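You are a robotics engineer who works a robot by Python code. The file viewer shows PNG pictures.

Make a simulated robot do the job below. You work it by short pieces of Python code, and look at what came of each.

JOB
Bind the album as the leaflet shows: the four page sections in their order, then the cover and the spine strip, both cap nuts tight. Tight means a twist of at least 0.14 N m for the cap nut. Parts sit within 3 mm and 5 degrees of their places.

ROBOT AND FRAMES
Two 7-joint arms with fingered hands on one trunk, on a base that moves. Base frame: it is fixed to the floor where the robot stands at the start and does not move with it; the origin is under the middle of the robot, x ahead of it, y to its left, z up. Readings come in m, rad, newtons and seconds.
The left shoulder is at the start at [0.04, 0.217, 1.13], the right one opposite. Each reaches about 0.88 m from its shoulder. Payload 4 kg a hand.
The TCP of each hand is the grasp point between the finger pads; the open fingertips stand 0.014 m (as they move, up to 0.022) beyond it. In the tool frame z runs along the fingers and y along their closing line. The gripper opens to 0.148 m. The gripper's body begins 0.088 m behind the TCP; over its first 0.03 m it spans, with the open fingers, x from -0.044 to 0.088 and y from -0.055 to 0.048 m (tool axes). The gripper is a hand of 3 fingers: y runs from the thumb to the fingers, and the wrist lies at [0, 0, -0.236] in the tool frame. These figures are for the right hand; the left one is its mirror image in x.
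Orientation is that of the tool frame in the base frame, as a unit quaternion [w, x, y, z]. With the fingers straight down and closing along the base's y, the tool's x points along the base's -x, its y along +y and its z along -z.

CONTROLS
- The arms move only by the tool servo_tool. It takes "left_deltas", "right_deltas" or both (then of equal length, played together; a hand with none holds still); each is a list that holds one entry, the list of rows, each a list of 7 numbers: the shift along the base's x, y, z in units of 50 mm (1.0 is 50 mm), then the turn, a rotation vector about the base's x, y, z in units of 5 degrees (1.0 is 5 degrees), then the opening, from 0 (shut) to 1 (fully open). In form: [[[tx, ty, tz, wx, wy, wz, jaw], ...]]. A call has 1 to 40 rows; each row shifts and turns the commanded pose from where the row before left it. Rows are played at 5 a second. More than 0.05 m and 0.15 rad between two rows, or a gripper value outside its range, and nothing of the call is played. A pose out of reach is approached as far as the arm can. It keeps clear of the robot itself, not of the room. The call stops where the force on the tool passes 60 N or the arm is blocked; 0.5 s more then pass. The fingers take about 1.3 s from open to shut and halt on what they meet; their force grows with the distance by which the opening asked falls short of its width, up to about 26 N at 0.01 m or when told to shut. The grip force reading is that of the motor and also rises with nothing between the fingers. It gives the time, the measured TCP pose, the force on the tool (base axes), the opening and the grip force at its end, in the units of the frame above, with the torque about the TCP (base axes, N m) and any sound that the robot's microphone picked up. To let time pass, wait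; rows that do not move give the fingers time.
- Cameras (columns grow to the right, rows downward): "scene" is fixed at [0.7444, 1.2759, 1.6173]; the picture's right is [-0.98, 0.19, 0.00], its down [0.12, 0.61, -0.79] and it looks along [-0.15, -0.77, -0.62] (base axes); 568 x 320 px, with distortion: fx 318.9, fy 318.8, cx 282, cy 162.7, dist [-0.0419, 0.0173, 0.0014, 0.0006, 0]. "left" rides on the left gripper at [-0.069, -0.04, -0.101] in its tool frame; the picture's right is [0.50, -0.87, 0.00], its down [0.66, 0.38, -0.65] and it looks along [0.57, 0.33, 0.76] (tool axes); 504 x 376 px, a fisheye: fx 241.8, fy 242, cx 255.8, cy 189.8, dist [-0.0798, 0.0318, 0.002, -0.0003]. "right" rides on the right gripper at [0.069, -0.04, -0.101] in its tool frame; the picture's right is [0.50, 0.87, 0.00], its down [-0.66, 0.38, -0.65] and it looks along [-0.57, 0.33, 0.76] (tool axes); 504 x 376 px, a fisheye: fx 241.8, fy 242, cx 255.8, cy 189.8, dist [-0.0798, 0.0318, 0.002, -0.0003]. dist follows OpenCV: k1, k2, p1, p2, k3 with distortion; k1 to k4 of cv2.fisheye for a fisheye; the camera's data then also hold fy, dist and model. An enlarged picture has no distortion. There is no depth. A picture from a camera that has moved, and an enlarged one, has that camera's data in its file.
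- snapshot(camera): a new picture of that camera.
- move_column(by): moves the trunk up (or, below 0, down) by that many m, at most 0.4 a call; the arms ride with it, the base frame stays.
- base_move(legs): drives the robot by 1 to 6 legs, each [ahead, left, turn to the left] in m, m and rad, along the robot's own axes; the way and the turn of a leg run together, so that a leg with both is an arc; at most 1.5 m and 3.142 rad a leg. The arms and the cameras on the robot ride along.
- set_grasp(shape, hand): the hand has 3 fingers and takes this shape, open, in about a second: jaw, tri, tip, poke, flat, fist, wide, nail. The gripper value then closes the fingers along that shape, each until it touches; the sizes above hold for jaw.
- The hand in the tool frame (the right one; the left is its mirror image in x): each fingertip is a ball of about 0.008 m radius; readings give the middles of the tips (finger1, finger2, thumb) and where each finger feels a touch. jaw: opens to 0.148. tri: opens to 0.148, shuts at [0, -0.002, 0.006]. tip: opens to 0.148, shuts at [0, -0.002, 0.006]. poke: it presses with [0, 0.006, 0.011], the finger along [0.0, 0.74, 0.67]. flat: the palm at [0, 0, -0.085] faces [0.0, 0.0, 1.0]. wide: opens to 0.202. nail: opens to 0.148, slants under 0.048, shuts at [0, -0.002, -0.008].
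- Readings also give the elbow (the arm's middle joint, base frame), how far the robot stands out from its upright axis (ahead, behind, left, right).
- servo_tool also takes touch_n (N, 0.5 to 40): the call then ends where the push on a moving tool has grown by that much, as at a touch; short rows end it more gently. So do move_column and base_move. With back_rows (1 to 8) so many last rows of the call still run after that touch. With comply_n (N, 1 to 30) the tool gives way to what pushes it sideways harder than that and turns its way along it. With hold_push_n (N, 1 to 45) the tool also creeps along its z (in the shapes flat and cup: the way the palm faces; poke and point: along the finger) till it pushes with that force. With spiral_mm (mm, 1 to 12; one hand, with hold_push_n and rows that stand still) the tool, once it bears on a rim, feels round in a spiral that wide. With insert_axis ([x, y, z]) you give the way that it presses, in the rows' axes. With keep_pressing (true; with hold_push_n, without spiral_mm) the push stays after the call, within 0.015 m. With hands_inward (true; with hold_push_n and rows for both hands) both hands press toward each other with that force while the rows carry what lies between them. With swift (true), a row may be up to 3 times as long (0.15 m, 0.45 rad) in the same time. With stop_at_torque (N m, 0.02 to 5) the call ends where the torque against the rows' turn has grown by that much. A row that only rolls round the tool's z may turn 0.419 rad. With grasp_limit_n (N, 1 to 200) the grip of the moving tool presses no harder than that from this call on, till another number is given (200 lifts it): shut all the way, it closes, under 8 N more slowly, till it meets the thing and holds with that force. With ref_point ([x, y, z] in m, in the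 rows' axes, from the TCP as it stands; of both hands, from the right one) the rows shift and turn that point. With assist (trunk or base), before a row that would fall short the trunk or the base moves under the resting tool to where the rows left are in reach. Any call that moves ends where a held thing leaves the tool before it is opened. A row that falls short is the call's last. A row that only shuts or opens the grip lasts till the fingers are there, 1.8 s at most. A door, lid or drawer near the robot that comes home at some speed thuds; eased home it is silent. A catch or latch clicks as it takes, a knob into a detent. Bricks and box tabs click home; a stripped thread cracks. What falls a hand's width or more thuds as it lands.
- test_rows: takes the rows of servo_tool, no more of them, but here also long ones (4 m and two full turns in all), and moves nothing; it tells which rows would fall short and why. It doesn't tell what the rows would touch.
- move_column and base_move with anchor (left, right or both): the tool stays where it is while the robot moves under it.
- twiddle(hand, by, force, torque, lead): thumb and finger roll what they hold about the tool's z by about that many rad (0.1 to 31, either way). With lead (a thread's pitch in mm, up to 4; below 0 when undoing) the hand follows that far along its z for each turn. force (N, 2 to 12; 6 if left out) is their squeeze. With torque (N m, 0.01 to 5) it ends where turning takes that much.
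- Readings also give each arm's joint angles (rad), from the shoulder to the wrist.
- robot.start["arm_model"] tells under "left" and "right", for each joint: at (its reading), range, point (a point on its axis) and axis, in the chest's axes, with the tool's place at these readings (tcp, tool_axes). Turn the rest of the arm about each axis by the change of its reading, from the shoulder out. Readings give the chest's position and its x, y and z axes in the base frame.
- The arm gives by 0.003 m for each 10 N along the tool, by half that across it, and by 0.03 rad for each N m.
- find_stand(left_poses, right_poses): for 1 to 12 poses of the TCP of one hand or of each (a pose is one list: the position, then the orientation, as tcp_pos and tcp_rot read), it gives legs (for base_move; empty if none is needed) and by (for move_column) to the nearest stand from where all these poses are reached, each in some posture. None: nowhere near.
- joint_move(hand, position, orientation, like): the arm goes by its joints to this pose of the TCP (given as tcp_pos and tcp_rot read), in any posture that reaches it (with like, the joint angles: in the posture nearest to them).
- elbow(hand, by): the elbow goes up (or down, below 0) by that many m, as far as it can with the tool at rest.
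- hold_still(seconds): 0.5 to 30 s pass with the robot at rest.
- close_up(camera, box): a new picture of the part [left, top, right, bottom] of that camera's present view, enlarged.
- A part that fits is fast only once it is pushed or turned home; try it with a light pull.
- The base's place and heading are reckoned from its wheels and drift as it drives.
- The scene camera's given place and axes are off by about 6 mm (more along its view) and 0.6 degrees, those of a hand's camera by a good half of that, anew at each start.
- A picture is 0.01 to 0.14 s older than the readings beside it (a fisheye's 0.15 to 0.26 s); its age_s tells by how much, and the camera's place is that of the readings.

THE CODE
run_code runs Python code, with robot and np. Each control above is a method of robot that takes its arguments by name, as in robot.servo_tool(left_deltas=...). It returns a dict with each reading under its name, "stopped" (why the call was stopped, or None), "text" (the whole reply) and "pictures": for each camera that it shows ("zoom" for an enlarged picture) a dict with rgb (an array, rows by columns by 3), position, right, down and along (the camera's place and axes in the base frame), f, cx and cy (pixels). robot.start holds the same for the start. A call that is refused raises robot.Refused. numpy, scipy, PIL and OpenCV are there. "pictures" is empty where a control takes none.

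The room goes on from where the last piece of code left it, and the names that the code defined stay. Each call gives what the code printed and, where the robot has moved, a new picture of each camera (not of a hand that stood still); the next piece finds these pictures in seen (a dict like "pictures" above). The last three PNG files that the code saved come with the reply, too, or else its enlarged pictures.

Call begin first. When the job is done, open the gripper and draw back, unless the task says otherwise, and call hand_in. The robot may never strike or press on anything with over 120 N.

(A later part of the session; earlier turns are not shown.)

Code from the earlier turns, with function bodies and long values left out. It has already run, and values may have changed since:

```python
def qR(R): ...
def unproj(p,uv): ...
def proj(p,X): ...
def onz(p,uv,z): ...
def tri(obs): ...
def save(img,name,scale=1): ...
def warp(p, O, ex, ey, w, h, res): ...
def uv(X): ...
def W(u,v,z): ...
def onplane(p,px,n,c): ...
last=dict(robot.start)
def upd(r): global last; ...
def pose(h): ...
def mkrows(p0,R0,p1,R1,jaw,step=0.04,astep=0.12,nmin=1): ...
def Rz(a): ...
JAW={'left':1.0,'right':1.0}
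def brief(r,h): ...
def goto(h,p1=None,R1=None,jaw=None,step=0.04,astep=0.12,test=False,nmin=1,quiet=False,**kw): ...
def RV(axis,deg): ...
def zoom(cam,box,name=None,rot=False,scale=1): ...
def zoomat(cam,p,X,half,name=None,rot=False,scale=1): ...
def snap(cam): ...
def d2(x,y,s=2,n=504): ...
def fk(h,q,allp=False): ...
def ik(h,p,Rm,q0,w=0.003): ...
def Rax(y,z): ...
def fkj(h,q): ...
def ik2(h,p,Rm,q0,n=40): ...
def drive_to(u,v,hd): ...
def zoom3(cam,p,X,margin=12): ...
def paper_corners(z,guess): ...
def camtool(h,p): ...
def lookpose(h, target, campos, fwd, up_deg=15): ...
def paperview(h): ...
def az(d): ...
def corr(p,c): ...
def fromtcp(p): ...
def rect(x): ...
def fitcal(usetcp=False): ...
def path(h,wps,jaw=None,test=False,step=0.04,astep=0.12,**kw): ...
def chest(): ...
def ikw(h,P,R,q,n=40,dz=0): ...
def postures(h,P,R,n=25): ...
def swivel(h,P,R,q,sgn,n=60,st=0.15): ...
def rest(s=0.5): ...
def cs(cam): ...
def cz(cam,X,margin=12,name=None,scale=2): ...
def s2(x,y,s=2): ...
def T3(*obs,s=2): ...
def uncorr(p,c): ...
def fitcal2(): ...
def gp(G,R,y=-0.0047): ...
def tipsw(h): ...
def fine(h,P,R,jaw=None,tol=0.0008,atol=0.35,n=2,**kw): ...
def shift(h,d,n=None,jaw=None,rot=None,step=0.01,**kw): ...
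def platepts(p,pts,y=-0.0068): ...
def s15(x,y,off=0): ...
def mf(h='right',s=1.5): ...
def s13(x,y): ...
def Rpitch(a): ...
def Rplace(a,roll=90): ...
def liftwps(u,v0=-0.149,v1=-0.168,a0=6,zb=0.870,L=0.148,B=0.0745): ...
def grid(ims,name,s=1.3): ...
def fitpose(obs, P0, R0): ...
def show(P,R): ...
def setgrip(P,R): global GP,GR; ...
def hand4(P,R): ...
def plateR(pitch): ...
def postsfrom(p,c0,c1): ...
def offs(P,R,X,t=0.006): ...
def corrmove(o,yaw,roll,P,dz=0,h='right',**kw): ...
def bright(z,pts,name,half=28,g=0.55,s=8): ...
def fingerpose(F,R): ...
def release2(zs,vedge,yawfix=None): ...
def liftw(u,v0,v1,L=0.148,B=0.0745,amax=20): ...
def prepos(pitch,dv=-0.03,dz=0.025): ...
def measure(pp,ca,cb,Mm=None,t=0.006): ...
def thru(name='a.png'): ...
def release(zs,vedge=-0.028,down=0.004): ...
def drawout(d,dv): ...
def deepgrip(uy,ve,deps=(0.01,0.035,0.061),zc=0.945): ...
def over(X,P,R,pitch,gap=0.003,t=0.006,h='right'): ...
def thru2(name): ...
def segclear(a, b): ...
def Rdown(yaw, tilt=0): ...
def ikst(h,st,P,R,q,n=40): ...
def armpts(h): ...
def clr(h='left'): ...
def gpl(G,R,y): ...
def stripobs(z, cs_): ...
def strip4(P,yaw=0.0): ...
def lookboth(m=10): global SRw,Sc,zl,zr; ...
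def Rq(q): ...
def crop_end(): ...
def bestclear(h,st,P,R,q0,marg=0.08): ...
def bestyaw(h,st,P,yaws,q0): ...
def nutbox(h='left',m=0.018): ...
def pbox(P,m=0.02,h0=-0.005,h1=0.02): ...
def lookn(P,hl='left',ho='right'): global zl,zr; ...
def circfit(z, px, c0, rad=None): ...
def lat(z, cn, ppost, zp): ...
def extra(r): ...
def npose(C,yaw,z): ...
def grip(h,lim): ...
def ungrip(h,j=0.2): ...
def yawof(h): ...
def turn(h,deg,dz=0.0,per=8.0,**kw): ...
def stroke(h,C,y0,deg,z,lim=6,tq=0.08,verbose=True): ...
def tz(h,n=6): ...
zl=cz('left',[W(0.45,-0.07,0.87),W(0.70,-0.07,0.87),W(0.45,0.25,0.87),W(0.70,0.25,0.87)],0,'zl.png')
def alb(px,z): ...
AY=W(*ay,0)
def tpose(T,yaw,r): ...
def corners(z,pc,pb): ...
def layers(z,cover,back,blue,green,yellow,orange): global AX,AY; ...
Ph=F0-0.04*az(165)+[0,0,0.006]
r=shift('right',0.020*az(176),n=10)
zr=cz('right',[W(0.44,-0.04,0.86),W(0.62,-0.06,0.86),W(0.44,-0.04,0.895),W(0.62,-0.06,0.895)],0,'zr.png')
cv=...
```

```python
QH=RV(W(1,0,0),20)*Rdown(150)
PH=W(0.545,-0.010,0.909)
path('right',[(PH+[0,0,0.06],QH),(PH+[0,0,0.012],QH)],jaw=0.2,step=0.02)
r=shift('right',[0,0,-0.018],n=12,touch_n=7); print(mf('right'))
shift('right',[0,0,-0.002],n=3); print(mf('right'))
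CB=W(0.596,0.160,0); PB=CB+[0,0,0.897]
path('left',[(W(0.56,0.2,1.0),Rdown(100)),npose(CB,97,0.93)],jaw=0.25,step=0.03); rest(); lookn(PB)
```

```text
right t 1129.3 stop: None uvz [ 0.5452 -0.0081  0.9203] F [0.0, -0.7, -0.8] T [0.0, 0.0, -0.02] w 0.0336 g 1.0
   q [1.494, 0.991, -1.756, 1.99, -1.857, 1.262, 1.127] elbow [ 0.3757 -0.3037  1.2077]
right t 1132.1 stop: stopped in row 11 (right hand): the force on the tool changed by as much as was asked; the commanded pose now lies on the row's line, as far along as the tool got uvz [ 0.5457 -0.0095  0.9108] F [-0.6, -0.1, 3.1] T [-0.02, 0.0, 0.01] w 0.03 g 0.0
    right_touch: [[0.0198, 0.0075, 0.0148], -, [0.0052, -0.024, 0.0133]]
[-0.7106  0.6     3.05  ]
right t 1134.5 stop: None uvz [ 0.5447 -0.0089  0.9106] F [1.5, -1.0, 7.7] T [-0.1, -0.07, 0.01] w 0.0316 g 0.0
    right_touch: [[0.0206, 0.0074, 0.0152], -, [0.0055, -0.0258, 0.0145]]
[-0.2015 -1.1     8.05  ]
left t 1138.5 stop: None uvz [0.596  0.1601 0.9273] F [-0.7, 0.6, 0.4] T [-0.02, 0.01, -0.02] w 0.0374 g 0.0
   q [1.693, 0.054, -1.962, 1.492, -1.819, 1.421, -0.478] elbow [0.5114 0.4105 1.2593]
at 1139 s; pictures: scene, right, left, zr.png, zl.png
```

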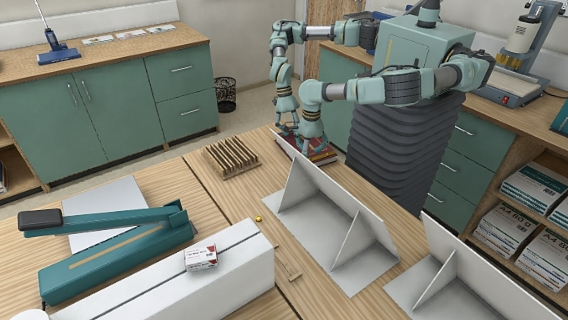

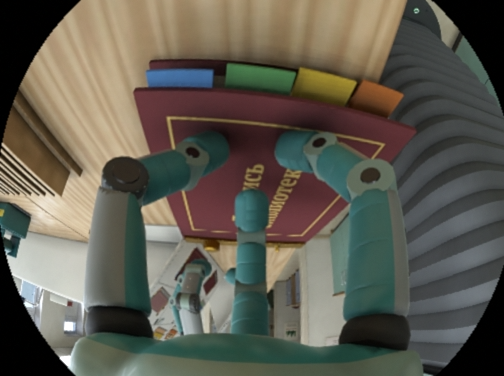

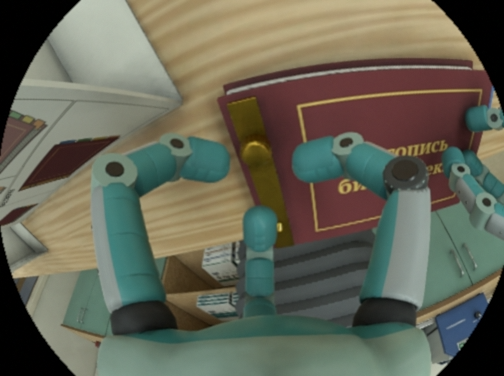

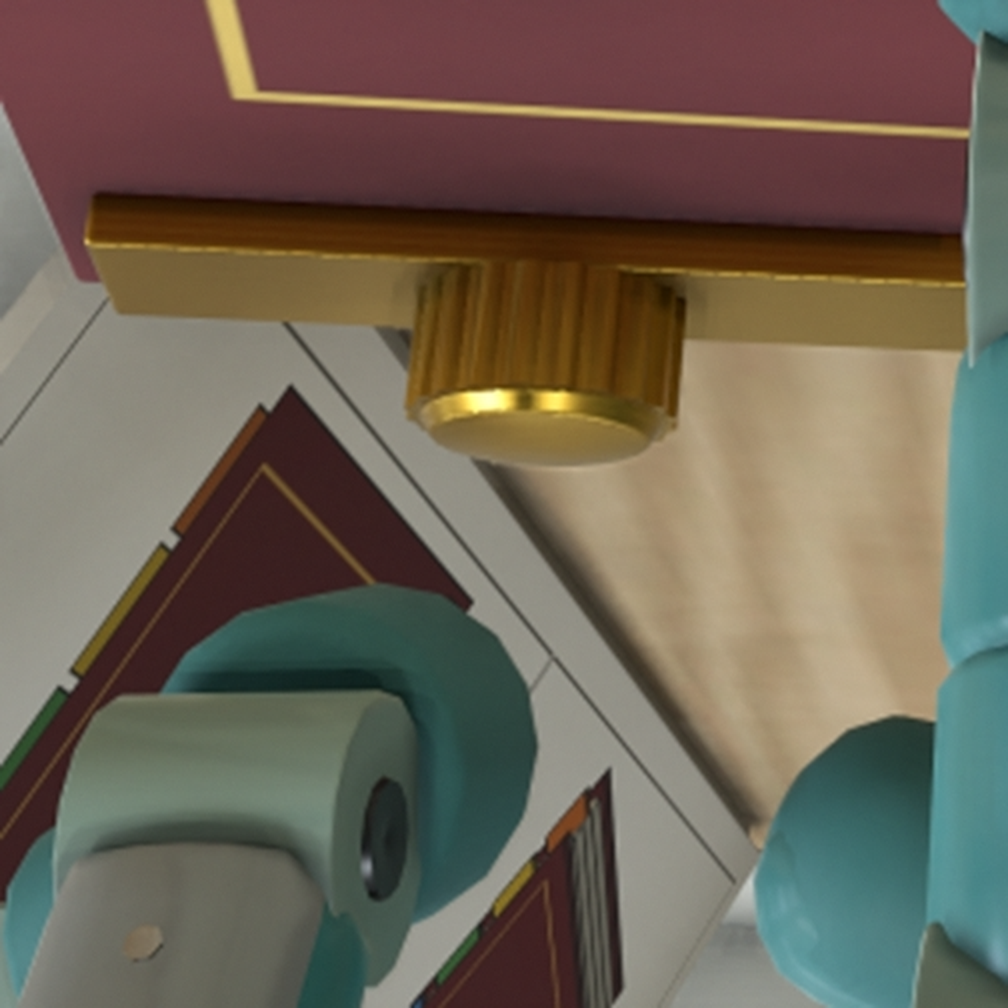

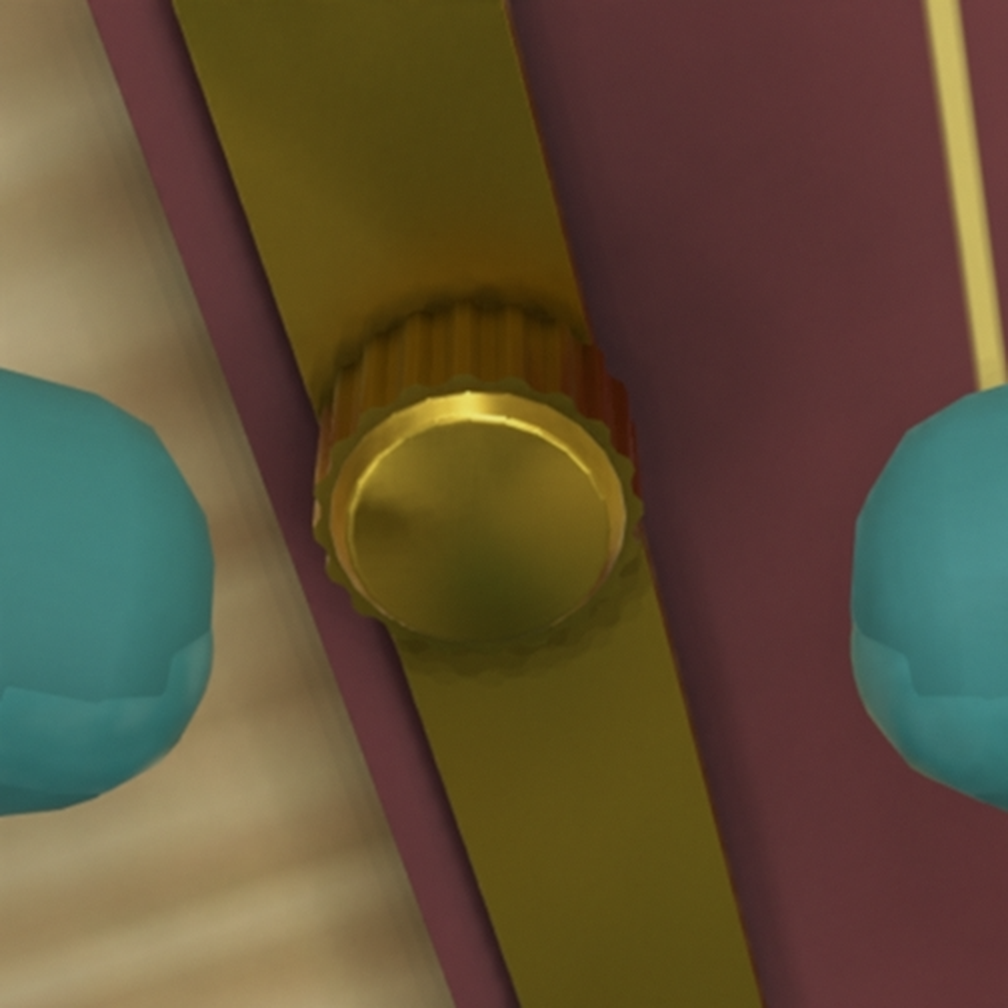

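```python
def nutc(z,px,h='left',zz=0.9055):
    c=onz(z,[s2(*px)],zz)[0]+pose(h)[1].apply(NCOR[h]); c[2]=0; print('nut centre',uv(c)); return c
NCOR={'left':np.array([-0.0024,-0.0005,0])}
CB=nutc(zl,(477,528)); PB=CB+[0,0,0.897]
goto('left',*npose(CB,97,0.912),step=0.01); fine('left',*npose(CB,97,0.900),jaw=0.19)
r=upd(robot.servo_tool(left_deltas=[[[0,0,0,0,0,0,0.19]]*14],hold_push_n=3)); brief(r,'left'); print(r['left_fingertips'],r.get('left_touch'))
r=upd(robot.servo_tool(left_deltas=[[[0,0,0,0,0,0,0.0]]*6],hold_push_n=3,grasp_limit_n=8)); JAW['left']=0.0
brief(r,'left'); print(r['left_fingertips'],r.get('left_touch'),mf('left'),tz('left',4))
lookn(PB)
```

```text
nut centre [0.5962 0.1632 0.    ]
left t 1140.0 stop: None uvz [0.594  0.1641 0.914 ] F [-1.2, 0.9, -0.2] T [0.01, -0.03, -0.01] w 0.0374 g 0.0
left at [0.5955 0.1642 0.9001] err mm [-0.6 -0.2  0.1] deg [ 0.15  0.21 -0.28] F [-0.3, -0.3, -1.3]
left t 1146.3 stop: None uvz [0.5957 0.1649 0.8957] F [-1.1, 0.7, 3.2] T [-0.02, 0.02, 0.01] w 0.0283 g 0.0
[[-0.019, 0.011, -0.0075], [0.0191, 0.0117, -0.0093], [0.0, -0.0218, -0.0078]] None
left t 1149.1 stop: None uvz [0.5967 0.1639 0.8964] F [0.1, 1.7, 1.6] T [-0.03, 0.03, -0.02] w 0.0143 g 8.0
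[[-0.0108, 0.0088, -0.0077], [0.0119, 0.007, -0.0086], [0.0001, -0.0156, -0.0077]] [[-0.0064, 0.0043, -0.0022], [0.0081, 0.0022, -0.003], [0.0006, -0.0106, -0.0046]] [0.7012 0.0355 0.96  ] (-0.033, 0.019)
at 1153 s; pictures: scene, left, zr.png, zl.png
```

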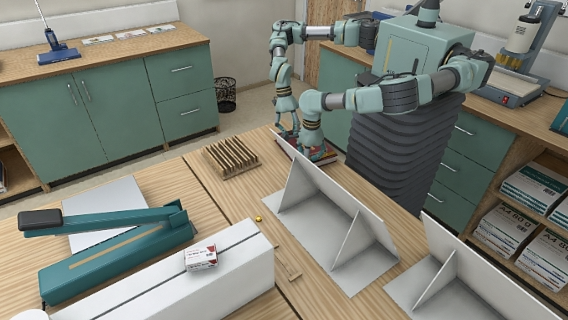

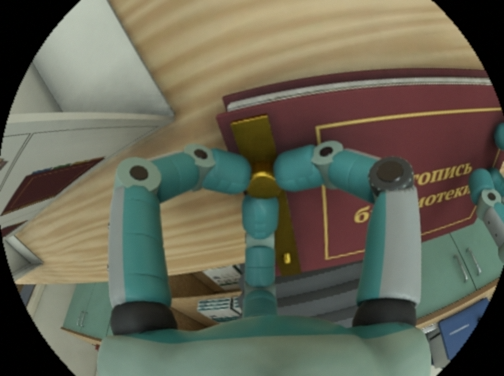

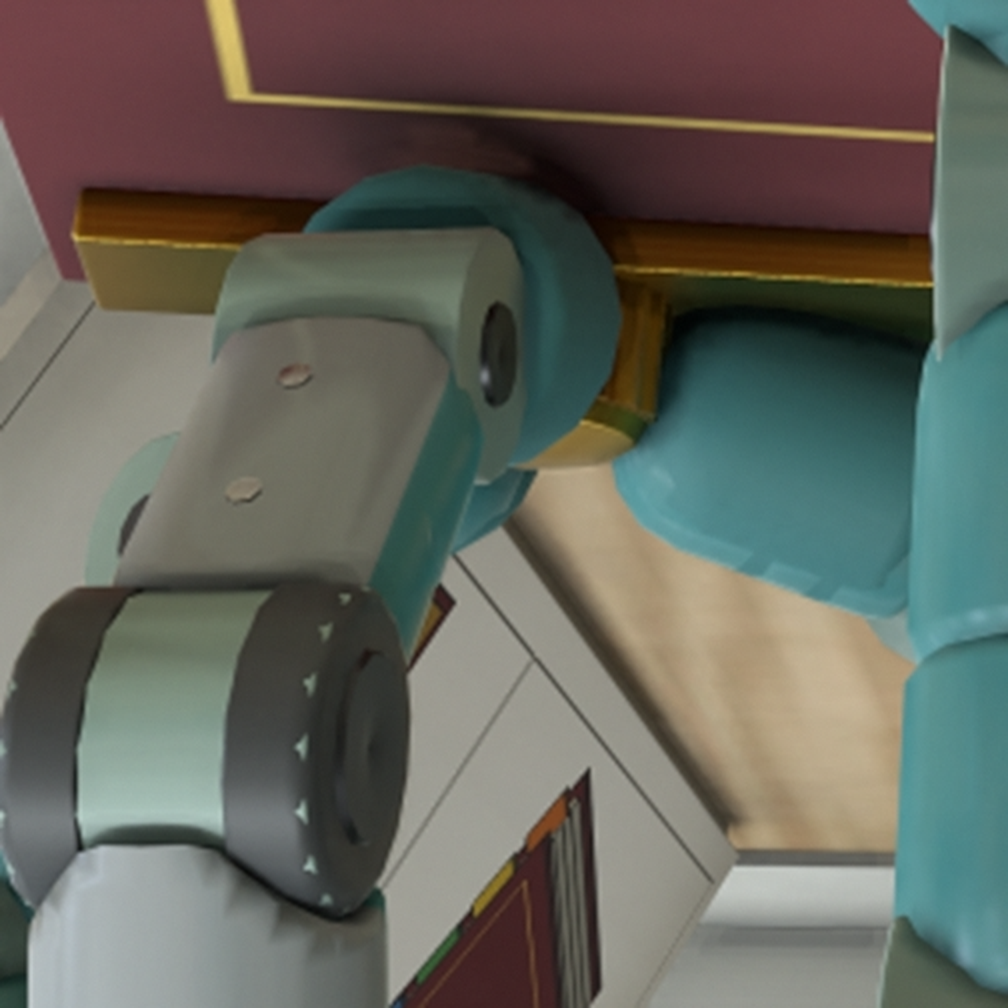

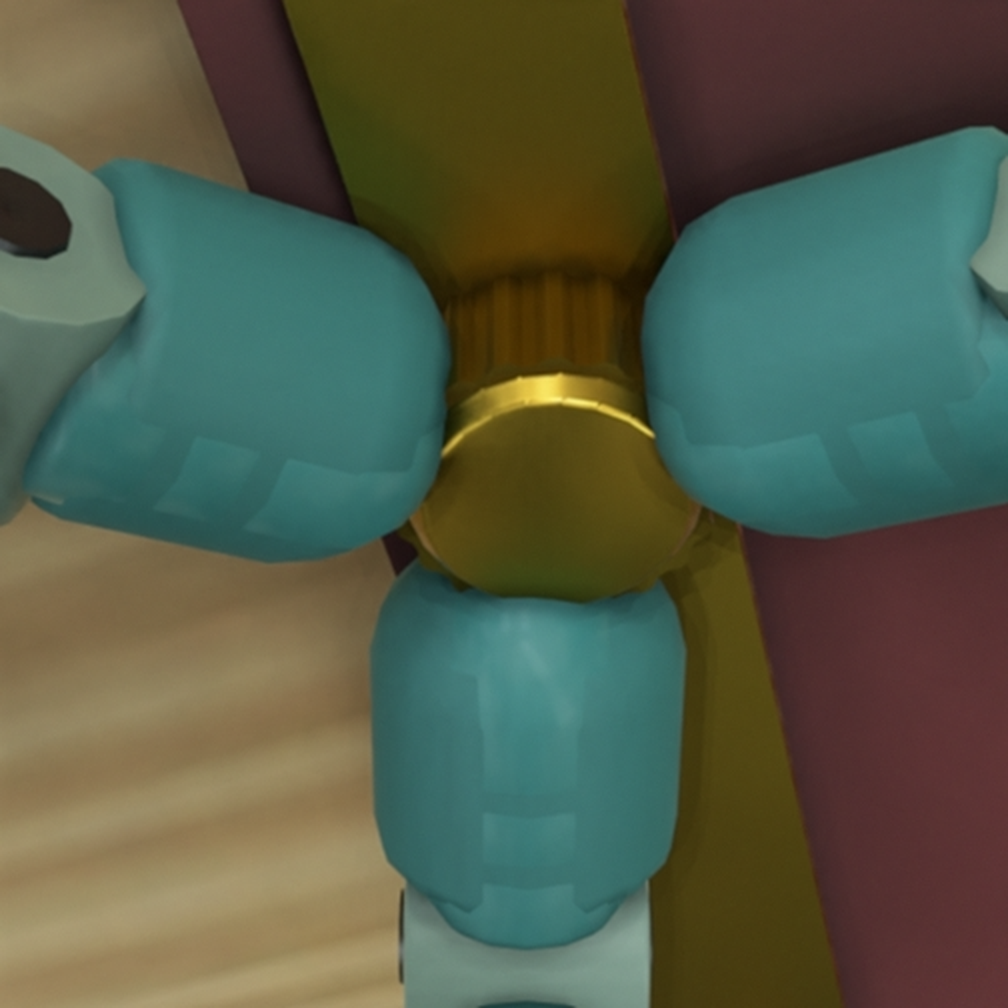

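```python
def step(h,deg,per=2.0,push=3,**kw):
    n=int(np.ceil(abs(deg)/per)); R=pose(h)[1]; ref=R.apply([0,-0.0012,0])
    rows=[[0,0,0,0,0,deg/n/5,float(JAW[h])]]*n
    if push: kw['hold_push_n']=push
    r=upd(robot.servo_tool(**{h+'_deltas':[rows]},ref_point=list(map(float,ref)),**kw))
    t1=r[h+'_wrist_torque'][2]; st=r['stopped']; ex=[l for l in extra(r) if 'allow' not in l]
    t2=tz(h,2); r2=last
    print('yaw',round(yawof(h),1),'z',round(float(pose(h)[0][2]),4),'w',r2[h+'_width'],'g',r2[h+'_finger_force'],'F',uv(r2[h+'_force']).round(1),'Tz',t1,t2,[t[2] if t else None for t in (r.get(h+'_touch') or [])],st,ex)
    return r,t1,t2[0]
for i in range(5):
    r,t1,t2=step('left',-8,stop_at_torque=0.25)
    if r['stopped'] or t2>0.2 or last['left_width']<0.0125: break
lookn(PB)
```

```text
yaw 88.6 z 0.8967 w 0.0001 g 7.8 F [ 0.2  0.  -0.6] Tz 0.02 (0.005, 0.005) [None, None, -0.0041] None []
at 1156 s; pictures: scene, left, zr.png, zl.png
```

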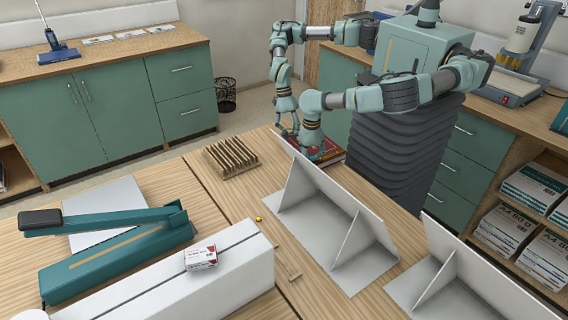

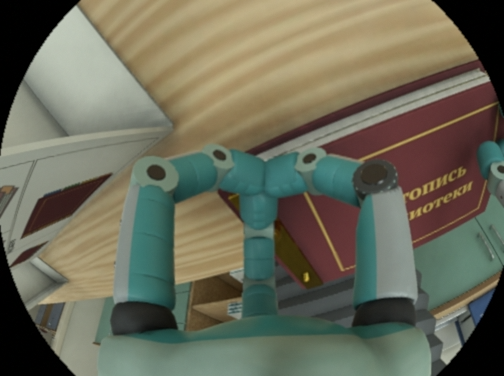

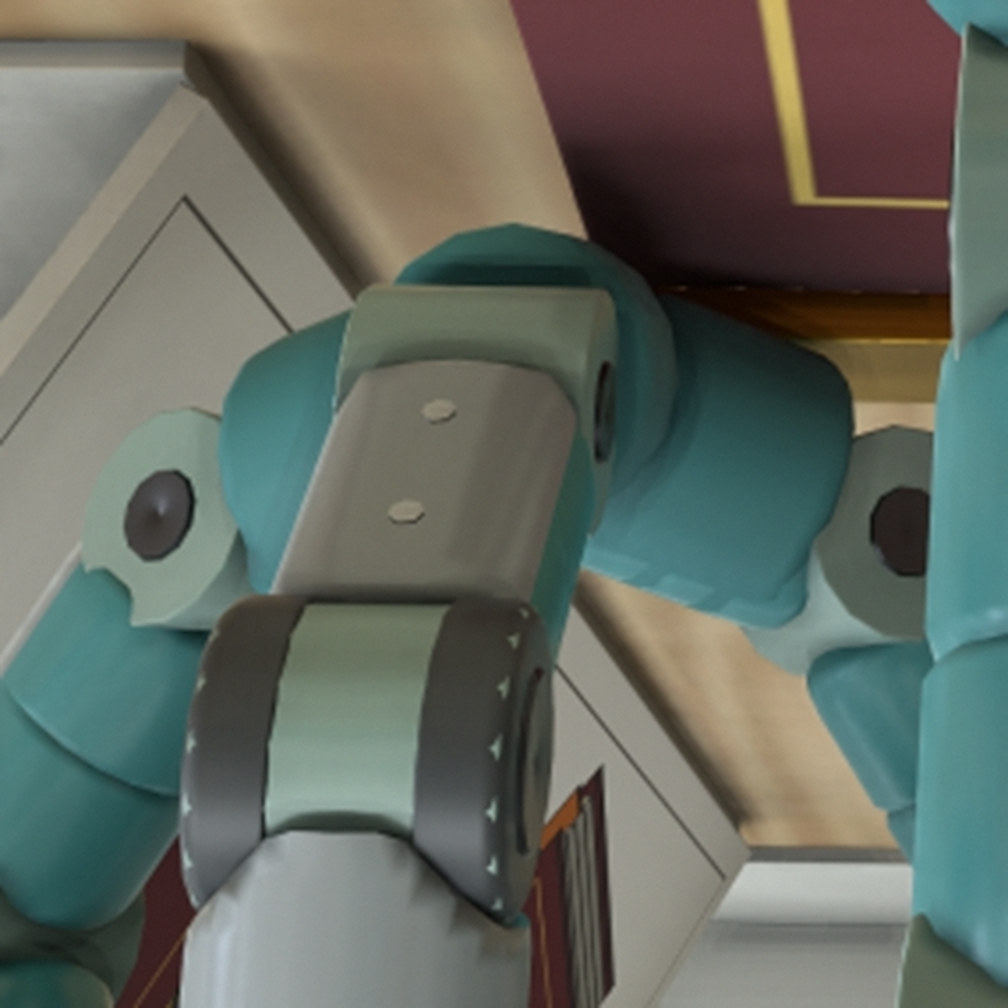

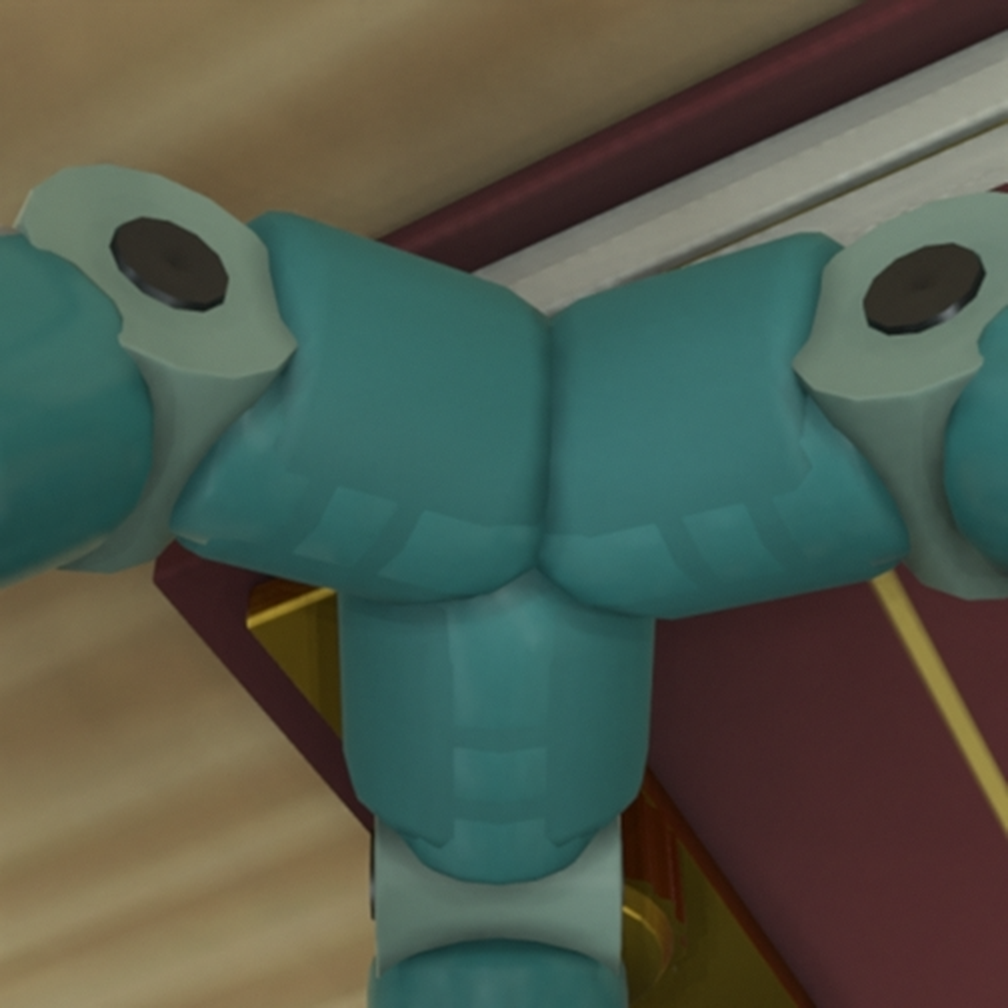

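```python
print(rest()['right_force'])
r=shift('left',[0,0,0.03],n=4)
if r['stopped']: r=shift('left',[0,0,0.03],n=4)
shift('left',[0,0,0.04],n=3,jaw=0.6)
goto('left',W(0.54,0.19,1.0),Rdown(110)); rest()
zl=cz('left',[W(0.43,0.02,0.87),W(0.64,0.02,0.87),W(0.43,0.23,0.87),W(0.64,0.23,0.87)],0,'zl.png')
zr=cz('right',[W(0.44,0.16,0.88),W(0.62,0.16,0.91)],4,'zr.png')
```

```text
[1.8, -1.1, 8.7]
left t 1157.8 stop: stopped in row 2 (left hand): the held thing left the tool; the commanded pose is now the measured one uvz [0.5959 0.1642 0.898 ] F [0.0, -0.3, -0.6] T [0.02, 0.0, 0.01] w 0.0001 g 7.7
    right_touch: [-, -, [0.0058, -0.0239, 0.0136]]
left t 1159.4 stop: None uvz [0.5951 0.1634 0.927 ] F [-0.3, 0.8, 0.8] T [0.01, -0.01, -0.04] w 0.0001 g 7.8
left t 1160.9 stop: None uvz [0.5946 0.1624 0.9687] F [-0.8, 0.8, 0.1] T [-0.01, 0.01, 0.01] w 0.0887 g 0.0
    right_touch: [[0.0212, 0.0069, 0.015], -, [0.0052, -0.0236, 0.0145]]
left t 1162.4 stop: None uvz [0.5398 0.1943 0.9984] F [-0.8, -0.1, -0.5] T [0.02, -0.01, -0.03] w 0.0893 g 0.0
   off by [-0.0002  0.0043 -0.0016] 0.4 deg
at 1164 s; pictures: scene, left, zl.png, zr.png
```

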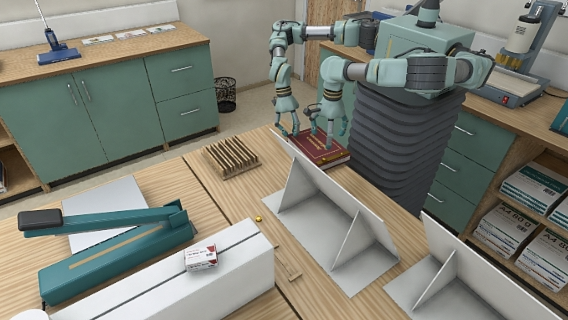

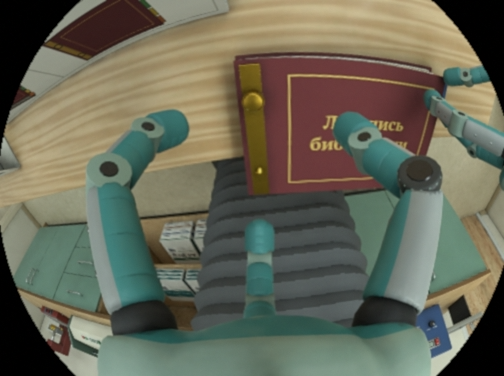

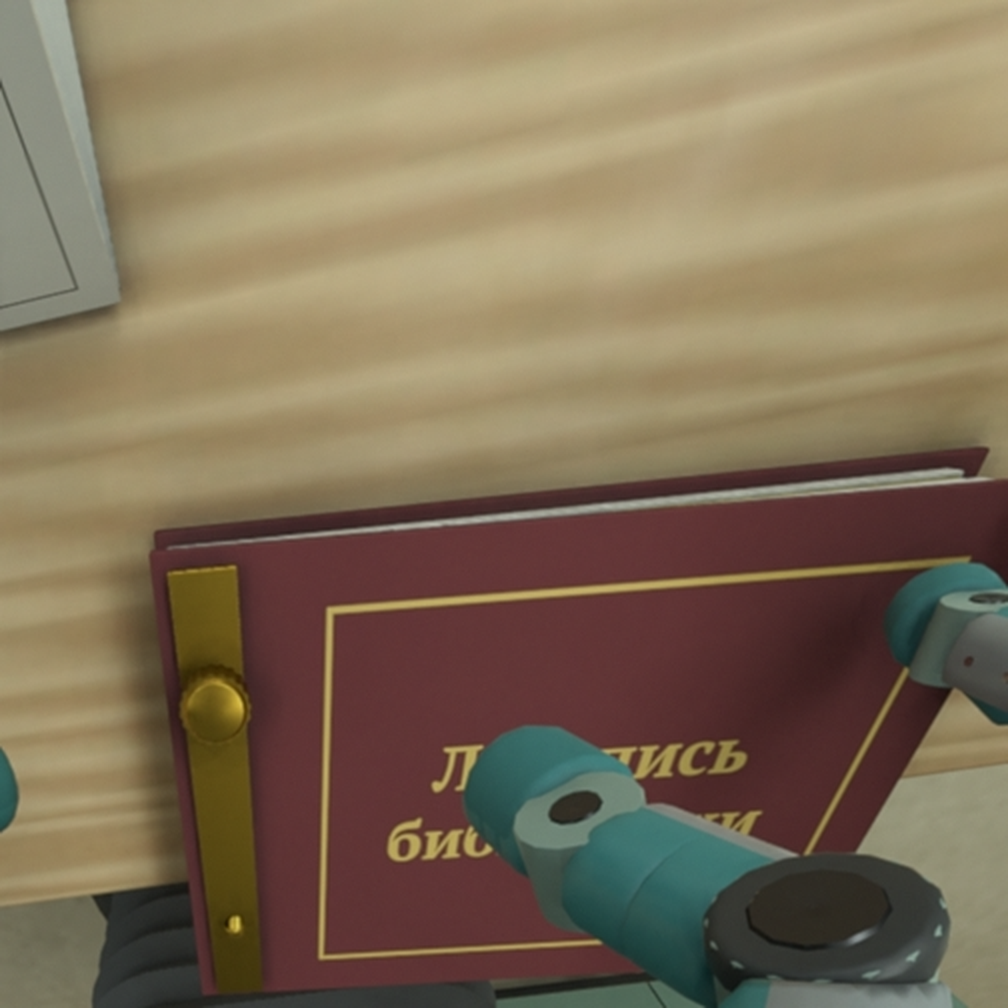

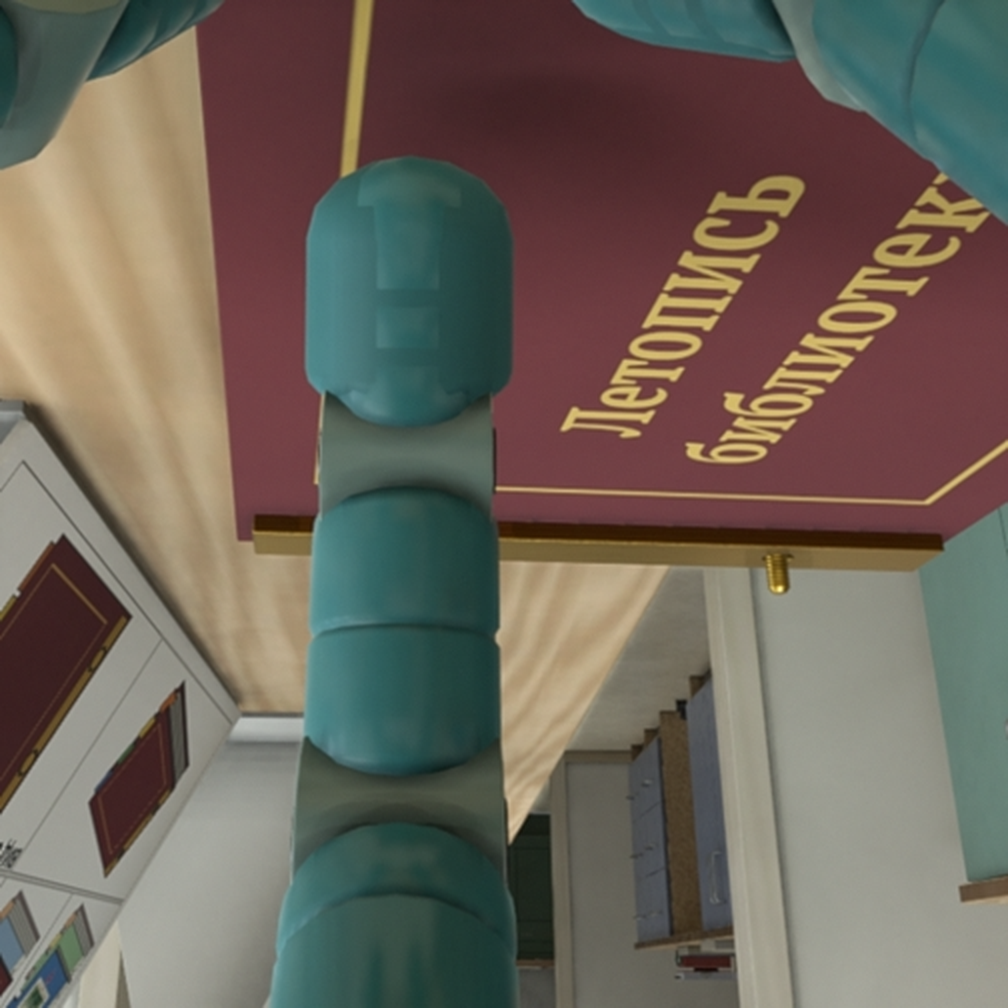

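```python
cc=onz(zl,[s2(150,552),s2(202,993)],0.892); print('cover spine corners',uv(cc).round(4).tolist(),np.linalg.norm(cc[0]-cc[1]))
bb=onz(zl,[s2(155,533),s2(988,449)],0.8645); print('back far corners',uv(bb).round(4).tolist(),np.linalg.norm(bb[0]-bb[1]), np.degrees(np.arctan2(*uv(bb[0]-bb[1])[[1,0]]))-90)
nb=onz(zl,[s2(214,707)],0.9055)[0]; pa=onz(zl,[s2(234,930)],0.9037)[0]; print('nut',uv(nb),'postA',uv(pa),'yaw',np.degrees(np.arctan2(*(uv(nb-pa)[[1,0]]))))
print('table edge',uv(onz(zl,[s2(10,903),s2(950,770)],0.8614)))
print([uv(t).round(3) for t in tipsw('right')],uv(np.array(last['chest position'])))
z=cz('right',[W(0.42,-0.03,0.86),W(0.60,-0.03,0.86),W(0.42,-0.03,0.895),W(0.60,-0.03,0.895)],0,'zr.png')
```

```text
cover spine corners [[0.5862, 0.2075, 0.892], [0.4343, 0.2227, 0.892]] 0.15263677694737732
back far corners [[0.5865, 0.2082, 0.8645], [0.5679, -0.0165, 0.8645]] 0.22545074720729816 -4.733432980645603
nut [0.5493 0.1972 0.9055] postA [0.4717 0.2039 0.9037] yaw -5.005033694417096
table edge [[ 0.4694  0.2973  0.8614]
 [ 0.4684 -0.0544  0.8614]]
[array([ 0.526, -0.018,  0.901]), array([0.545, 0.014, 0.912]), array([ 0.566, -0.019,  0.9  ])] [0.1141 0.1995 1.2289]
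at 1164 s; pictures: zr.png
```

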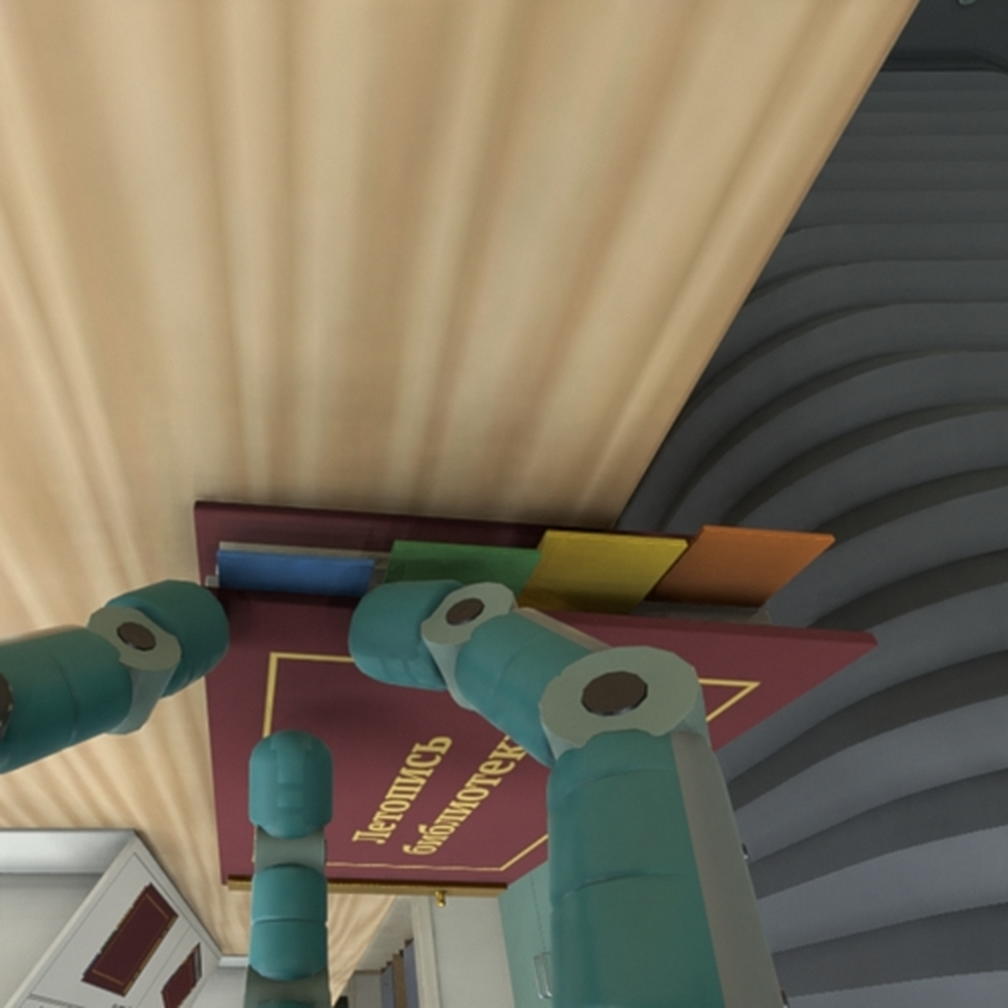

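```python
goto('left',W(0.42,0.28,1.0),Rdown(60))
r=upd(robot.set_grasp(shape='poke',hand='left')); JAW['left']=1.0; print(r['left_fingertips'],r['left_width'])
path('left',[(W(0.40,0.22,1.0),Rdown(20)),(W(0.39,0.16,0.98),Rdown(-20))]); rest()
pl,Rl=pose('left'); print(last['left_fingertips'])
z=cz('scene',[pl+[0,0,0.1],pl-[0,0,0.05],pl+W(0.08,0.08,0),pl-W(0.08,0.08,0)],5,'s.png')
```

```text
left t 1166.3 stop: None uvz [0.4219 0.2772 1.    ] F [0.6, 0.4, 0.0] T [-0.02, 0.01, 0.0] w 0.0893 g 0.1
   off by [ 0.0019 -0.0028  0.    ] 0.4 deg
[[-0.0149, 0.0073, -0.0299], [0.0157, 0.0077, -0.0309], [0.0002, 0.0048, 0.0041]] 0.0
left t 1171.0 stop: None uvz [0.3903 0.1609 0.9796] F [0.1, -0.1, -0.4] T [0.04, 0.0, -0.04] w 0.0 g 0.1
   q [1.944, -0.024, -1.937, 2.218, -1.822, 1.248, -1.7] elbow [0.4924 0.3837 1.3545]
[[-0.0162, 0.0097, -0.0314], [0.0168, 0.0093, -0.0322], [-0.0001, 0.0006, 0.007]]
at 1171 s; pictures: scene, left, s.png
```

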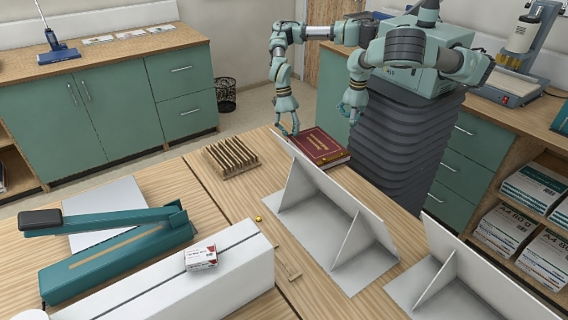

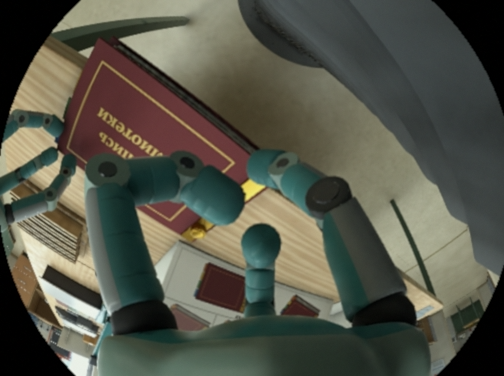

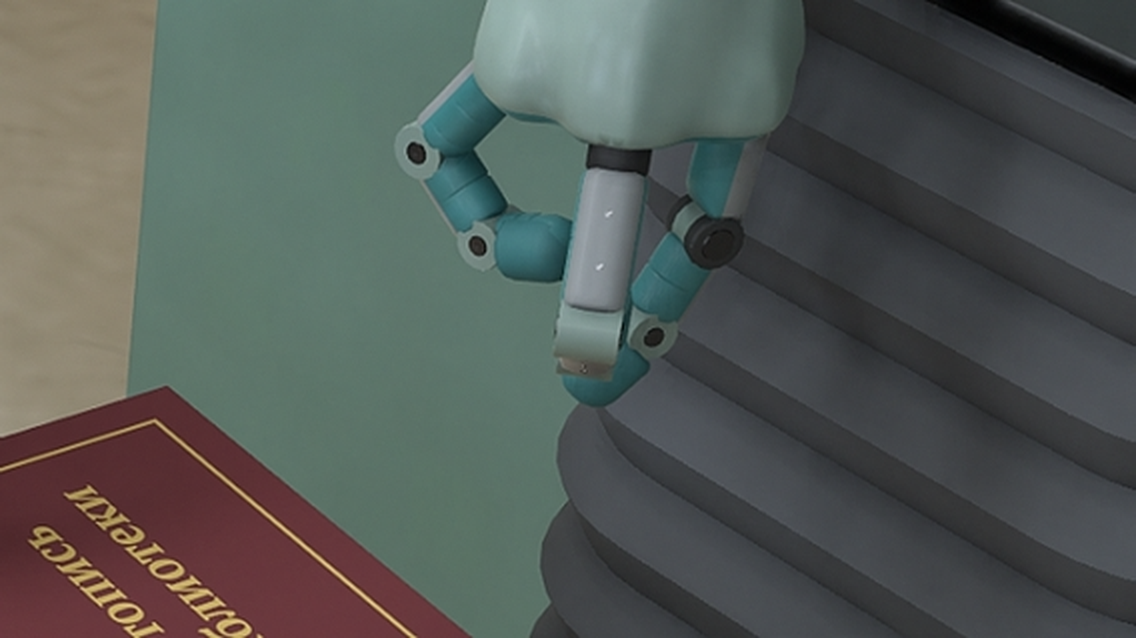

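```python
shift('right',[0,0,0.05],n=4)
goto('right',W(0.58,-0.14,1.0),Rdown(150),jaw=0.9)
r=upd(robot.base_move(legs=[[-0.07,0.0,0.0]])); print(r['stopped'],uv(np.array(r['chest position'])))
def pk(T,yaw,tilt=20):
    R=RV(az(yaw+90),-tilt)*Rdown(yaw); return np.array(T)-R.apply([0,0.0006,0.007]),R
print(uv(pk([0,0,0],0)[1].apply([0,0,1])))
wp=[pk(W(0.395,0.10,0.93),-10),pk(W(0.40,0.10,0.866),-10)]
path('left',wp+[pk(W(0.455,0.098,0.866),-10)],test=True)
path('left',wp,step=0.02); rest(); print([uv(t).round(3) for t in tipsw('left')])
zl=cz('left',[W(0.39,0.0,0.86),W(0.45,0.0,0.89),W(0.39,0.16,0.86),W(0.45,0.16,0.89)],4,'zl.png')
```

```text
right t 1173.4 stop: None uvz [ 0.5461 -0.0095  0.9596] F [-0.7, -0.4, 1.0] T [-0.01, 0.02, 0.0] w 0.0299 g 0.1
right t 1174.9 stop: None uvz [ 0.5815 -0.1393  1.0023] F [-0.3, 0.2, 0.4] T [0.01, -0.02, -0.01] w 0.1333 g 0.1
None [0.0444 0.1986 1.2254]
[ 0.342  -0.     -0.9397]
4 every row is in reach
left fingertips at the last pose, as now bent (base frame): [[0.377, 0.252, 0.908], [0.369, 0.283, 0.908], [0.377, 0.268, 0.869]]
left t 1179.4 stop: None uvz [0.3949 0.0997 0.875 ] F [0.2, 0.3, -1.0] T [-0.03, -0.01, 0.02] w 0.0 g 0.1
   q [1.761, -0.253, -2.182, 2.012, -2.403, 1.293, -1.239] elbow [0.4188 0.3047 1.2719]
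   off by [-0.0021 -0.0008  0.0026] 0.2 deg
[array([0.39 , 0.084, 0.908]), array([0.395, 0.116, 0.908]), array([0.398, 0.099, 0.869])]
at 1180 s; pictures: scene, right, left, zl.png
```

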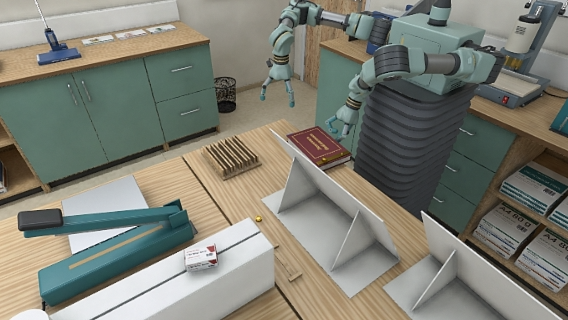

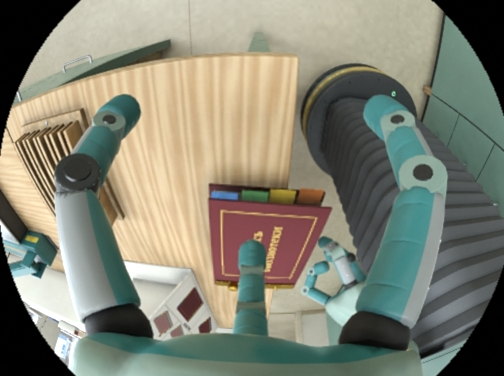

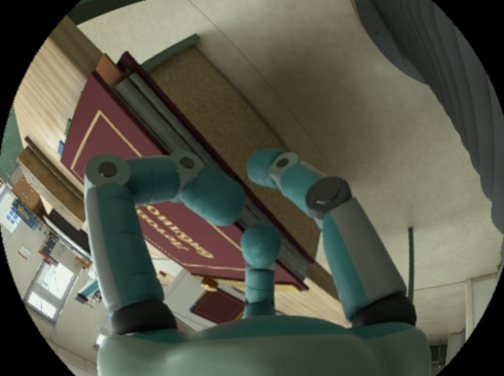

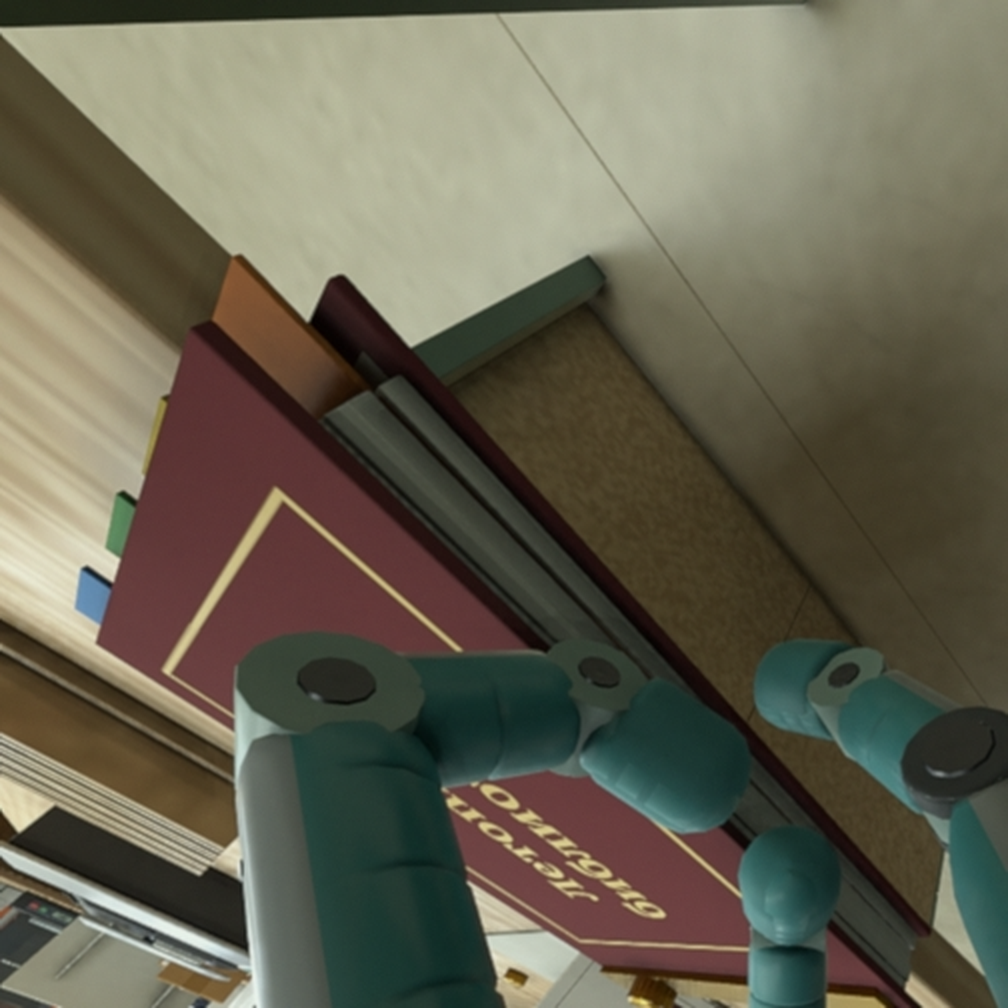

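```python
fine('left',*pk(W(0.405,0.10,0.8645),-10))
r=shift('left',W(0.048,-0.002,0),n=24); print(r.get('left_touch'),[uv(t).round(3) for t in tipsw('left')])
rest()
zr=cz('right',[W(0.44,-0.03,0.86),W(0.62,-0.03,0.86),W(0.44,-0.03,0.895),W(0.62,-0.03,0.895)],4,'zr.png')
```

```text
left at [0.403  0.0997 0.8707] err mm [ 0.9 -0.8 -0.2] deg [0.15 0.38 0.07] F [0.6, -0.5, -0.9]
left t 1188.5 stop: None uvz [0.4499 0.0981 0.8712] F [-3.4, -2.6, 0.3] T [0.0, 0.01, 0.0] w 0.0 g 0.0
    left_touch: [-, -, [0.0008, 0.0055, 0.0087]]
[None, None, [0.0008, 0.0055, 0.0087]] [array([0.446, 0.082, 0.904]), array([0.451, 0.115, 0.905]), array([0.453, 0.098, 0.865])]
at 1189 s; pictures: scene, left, zr.png
```

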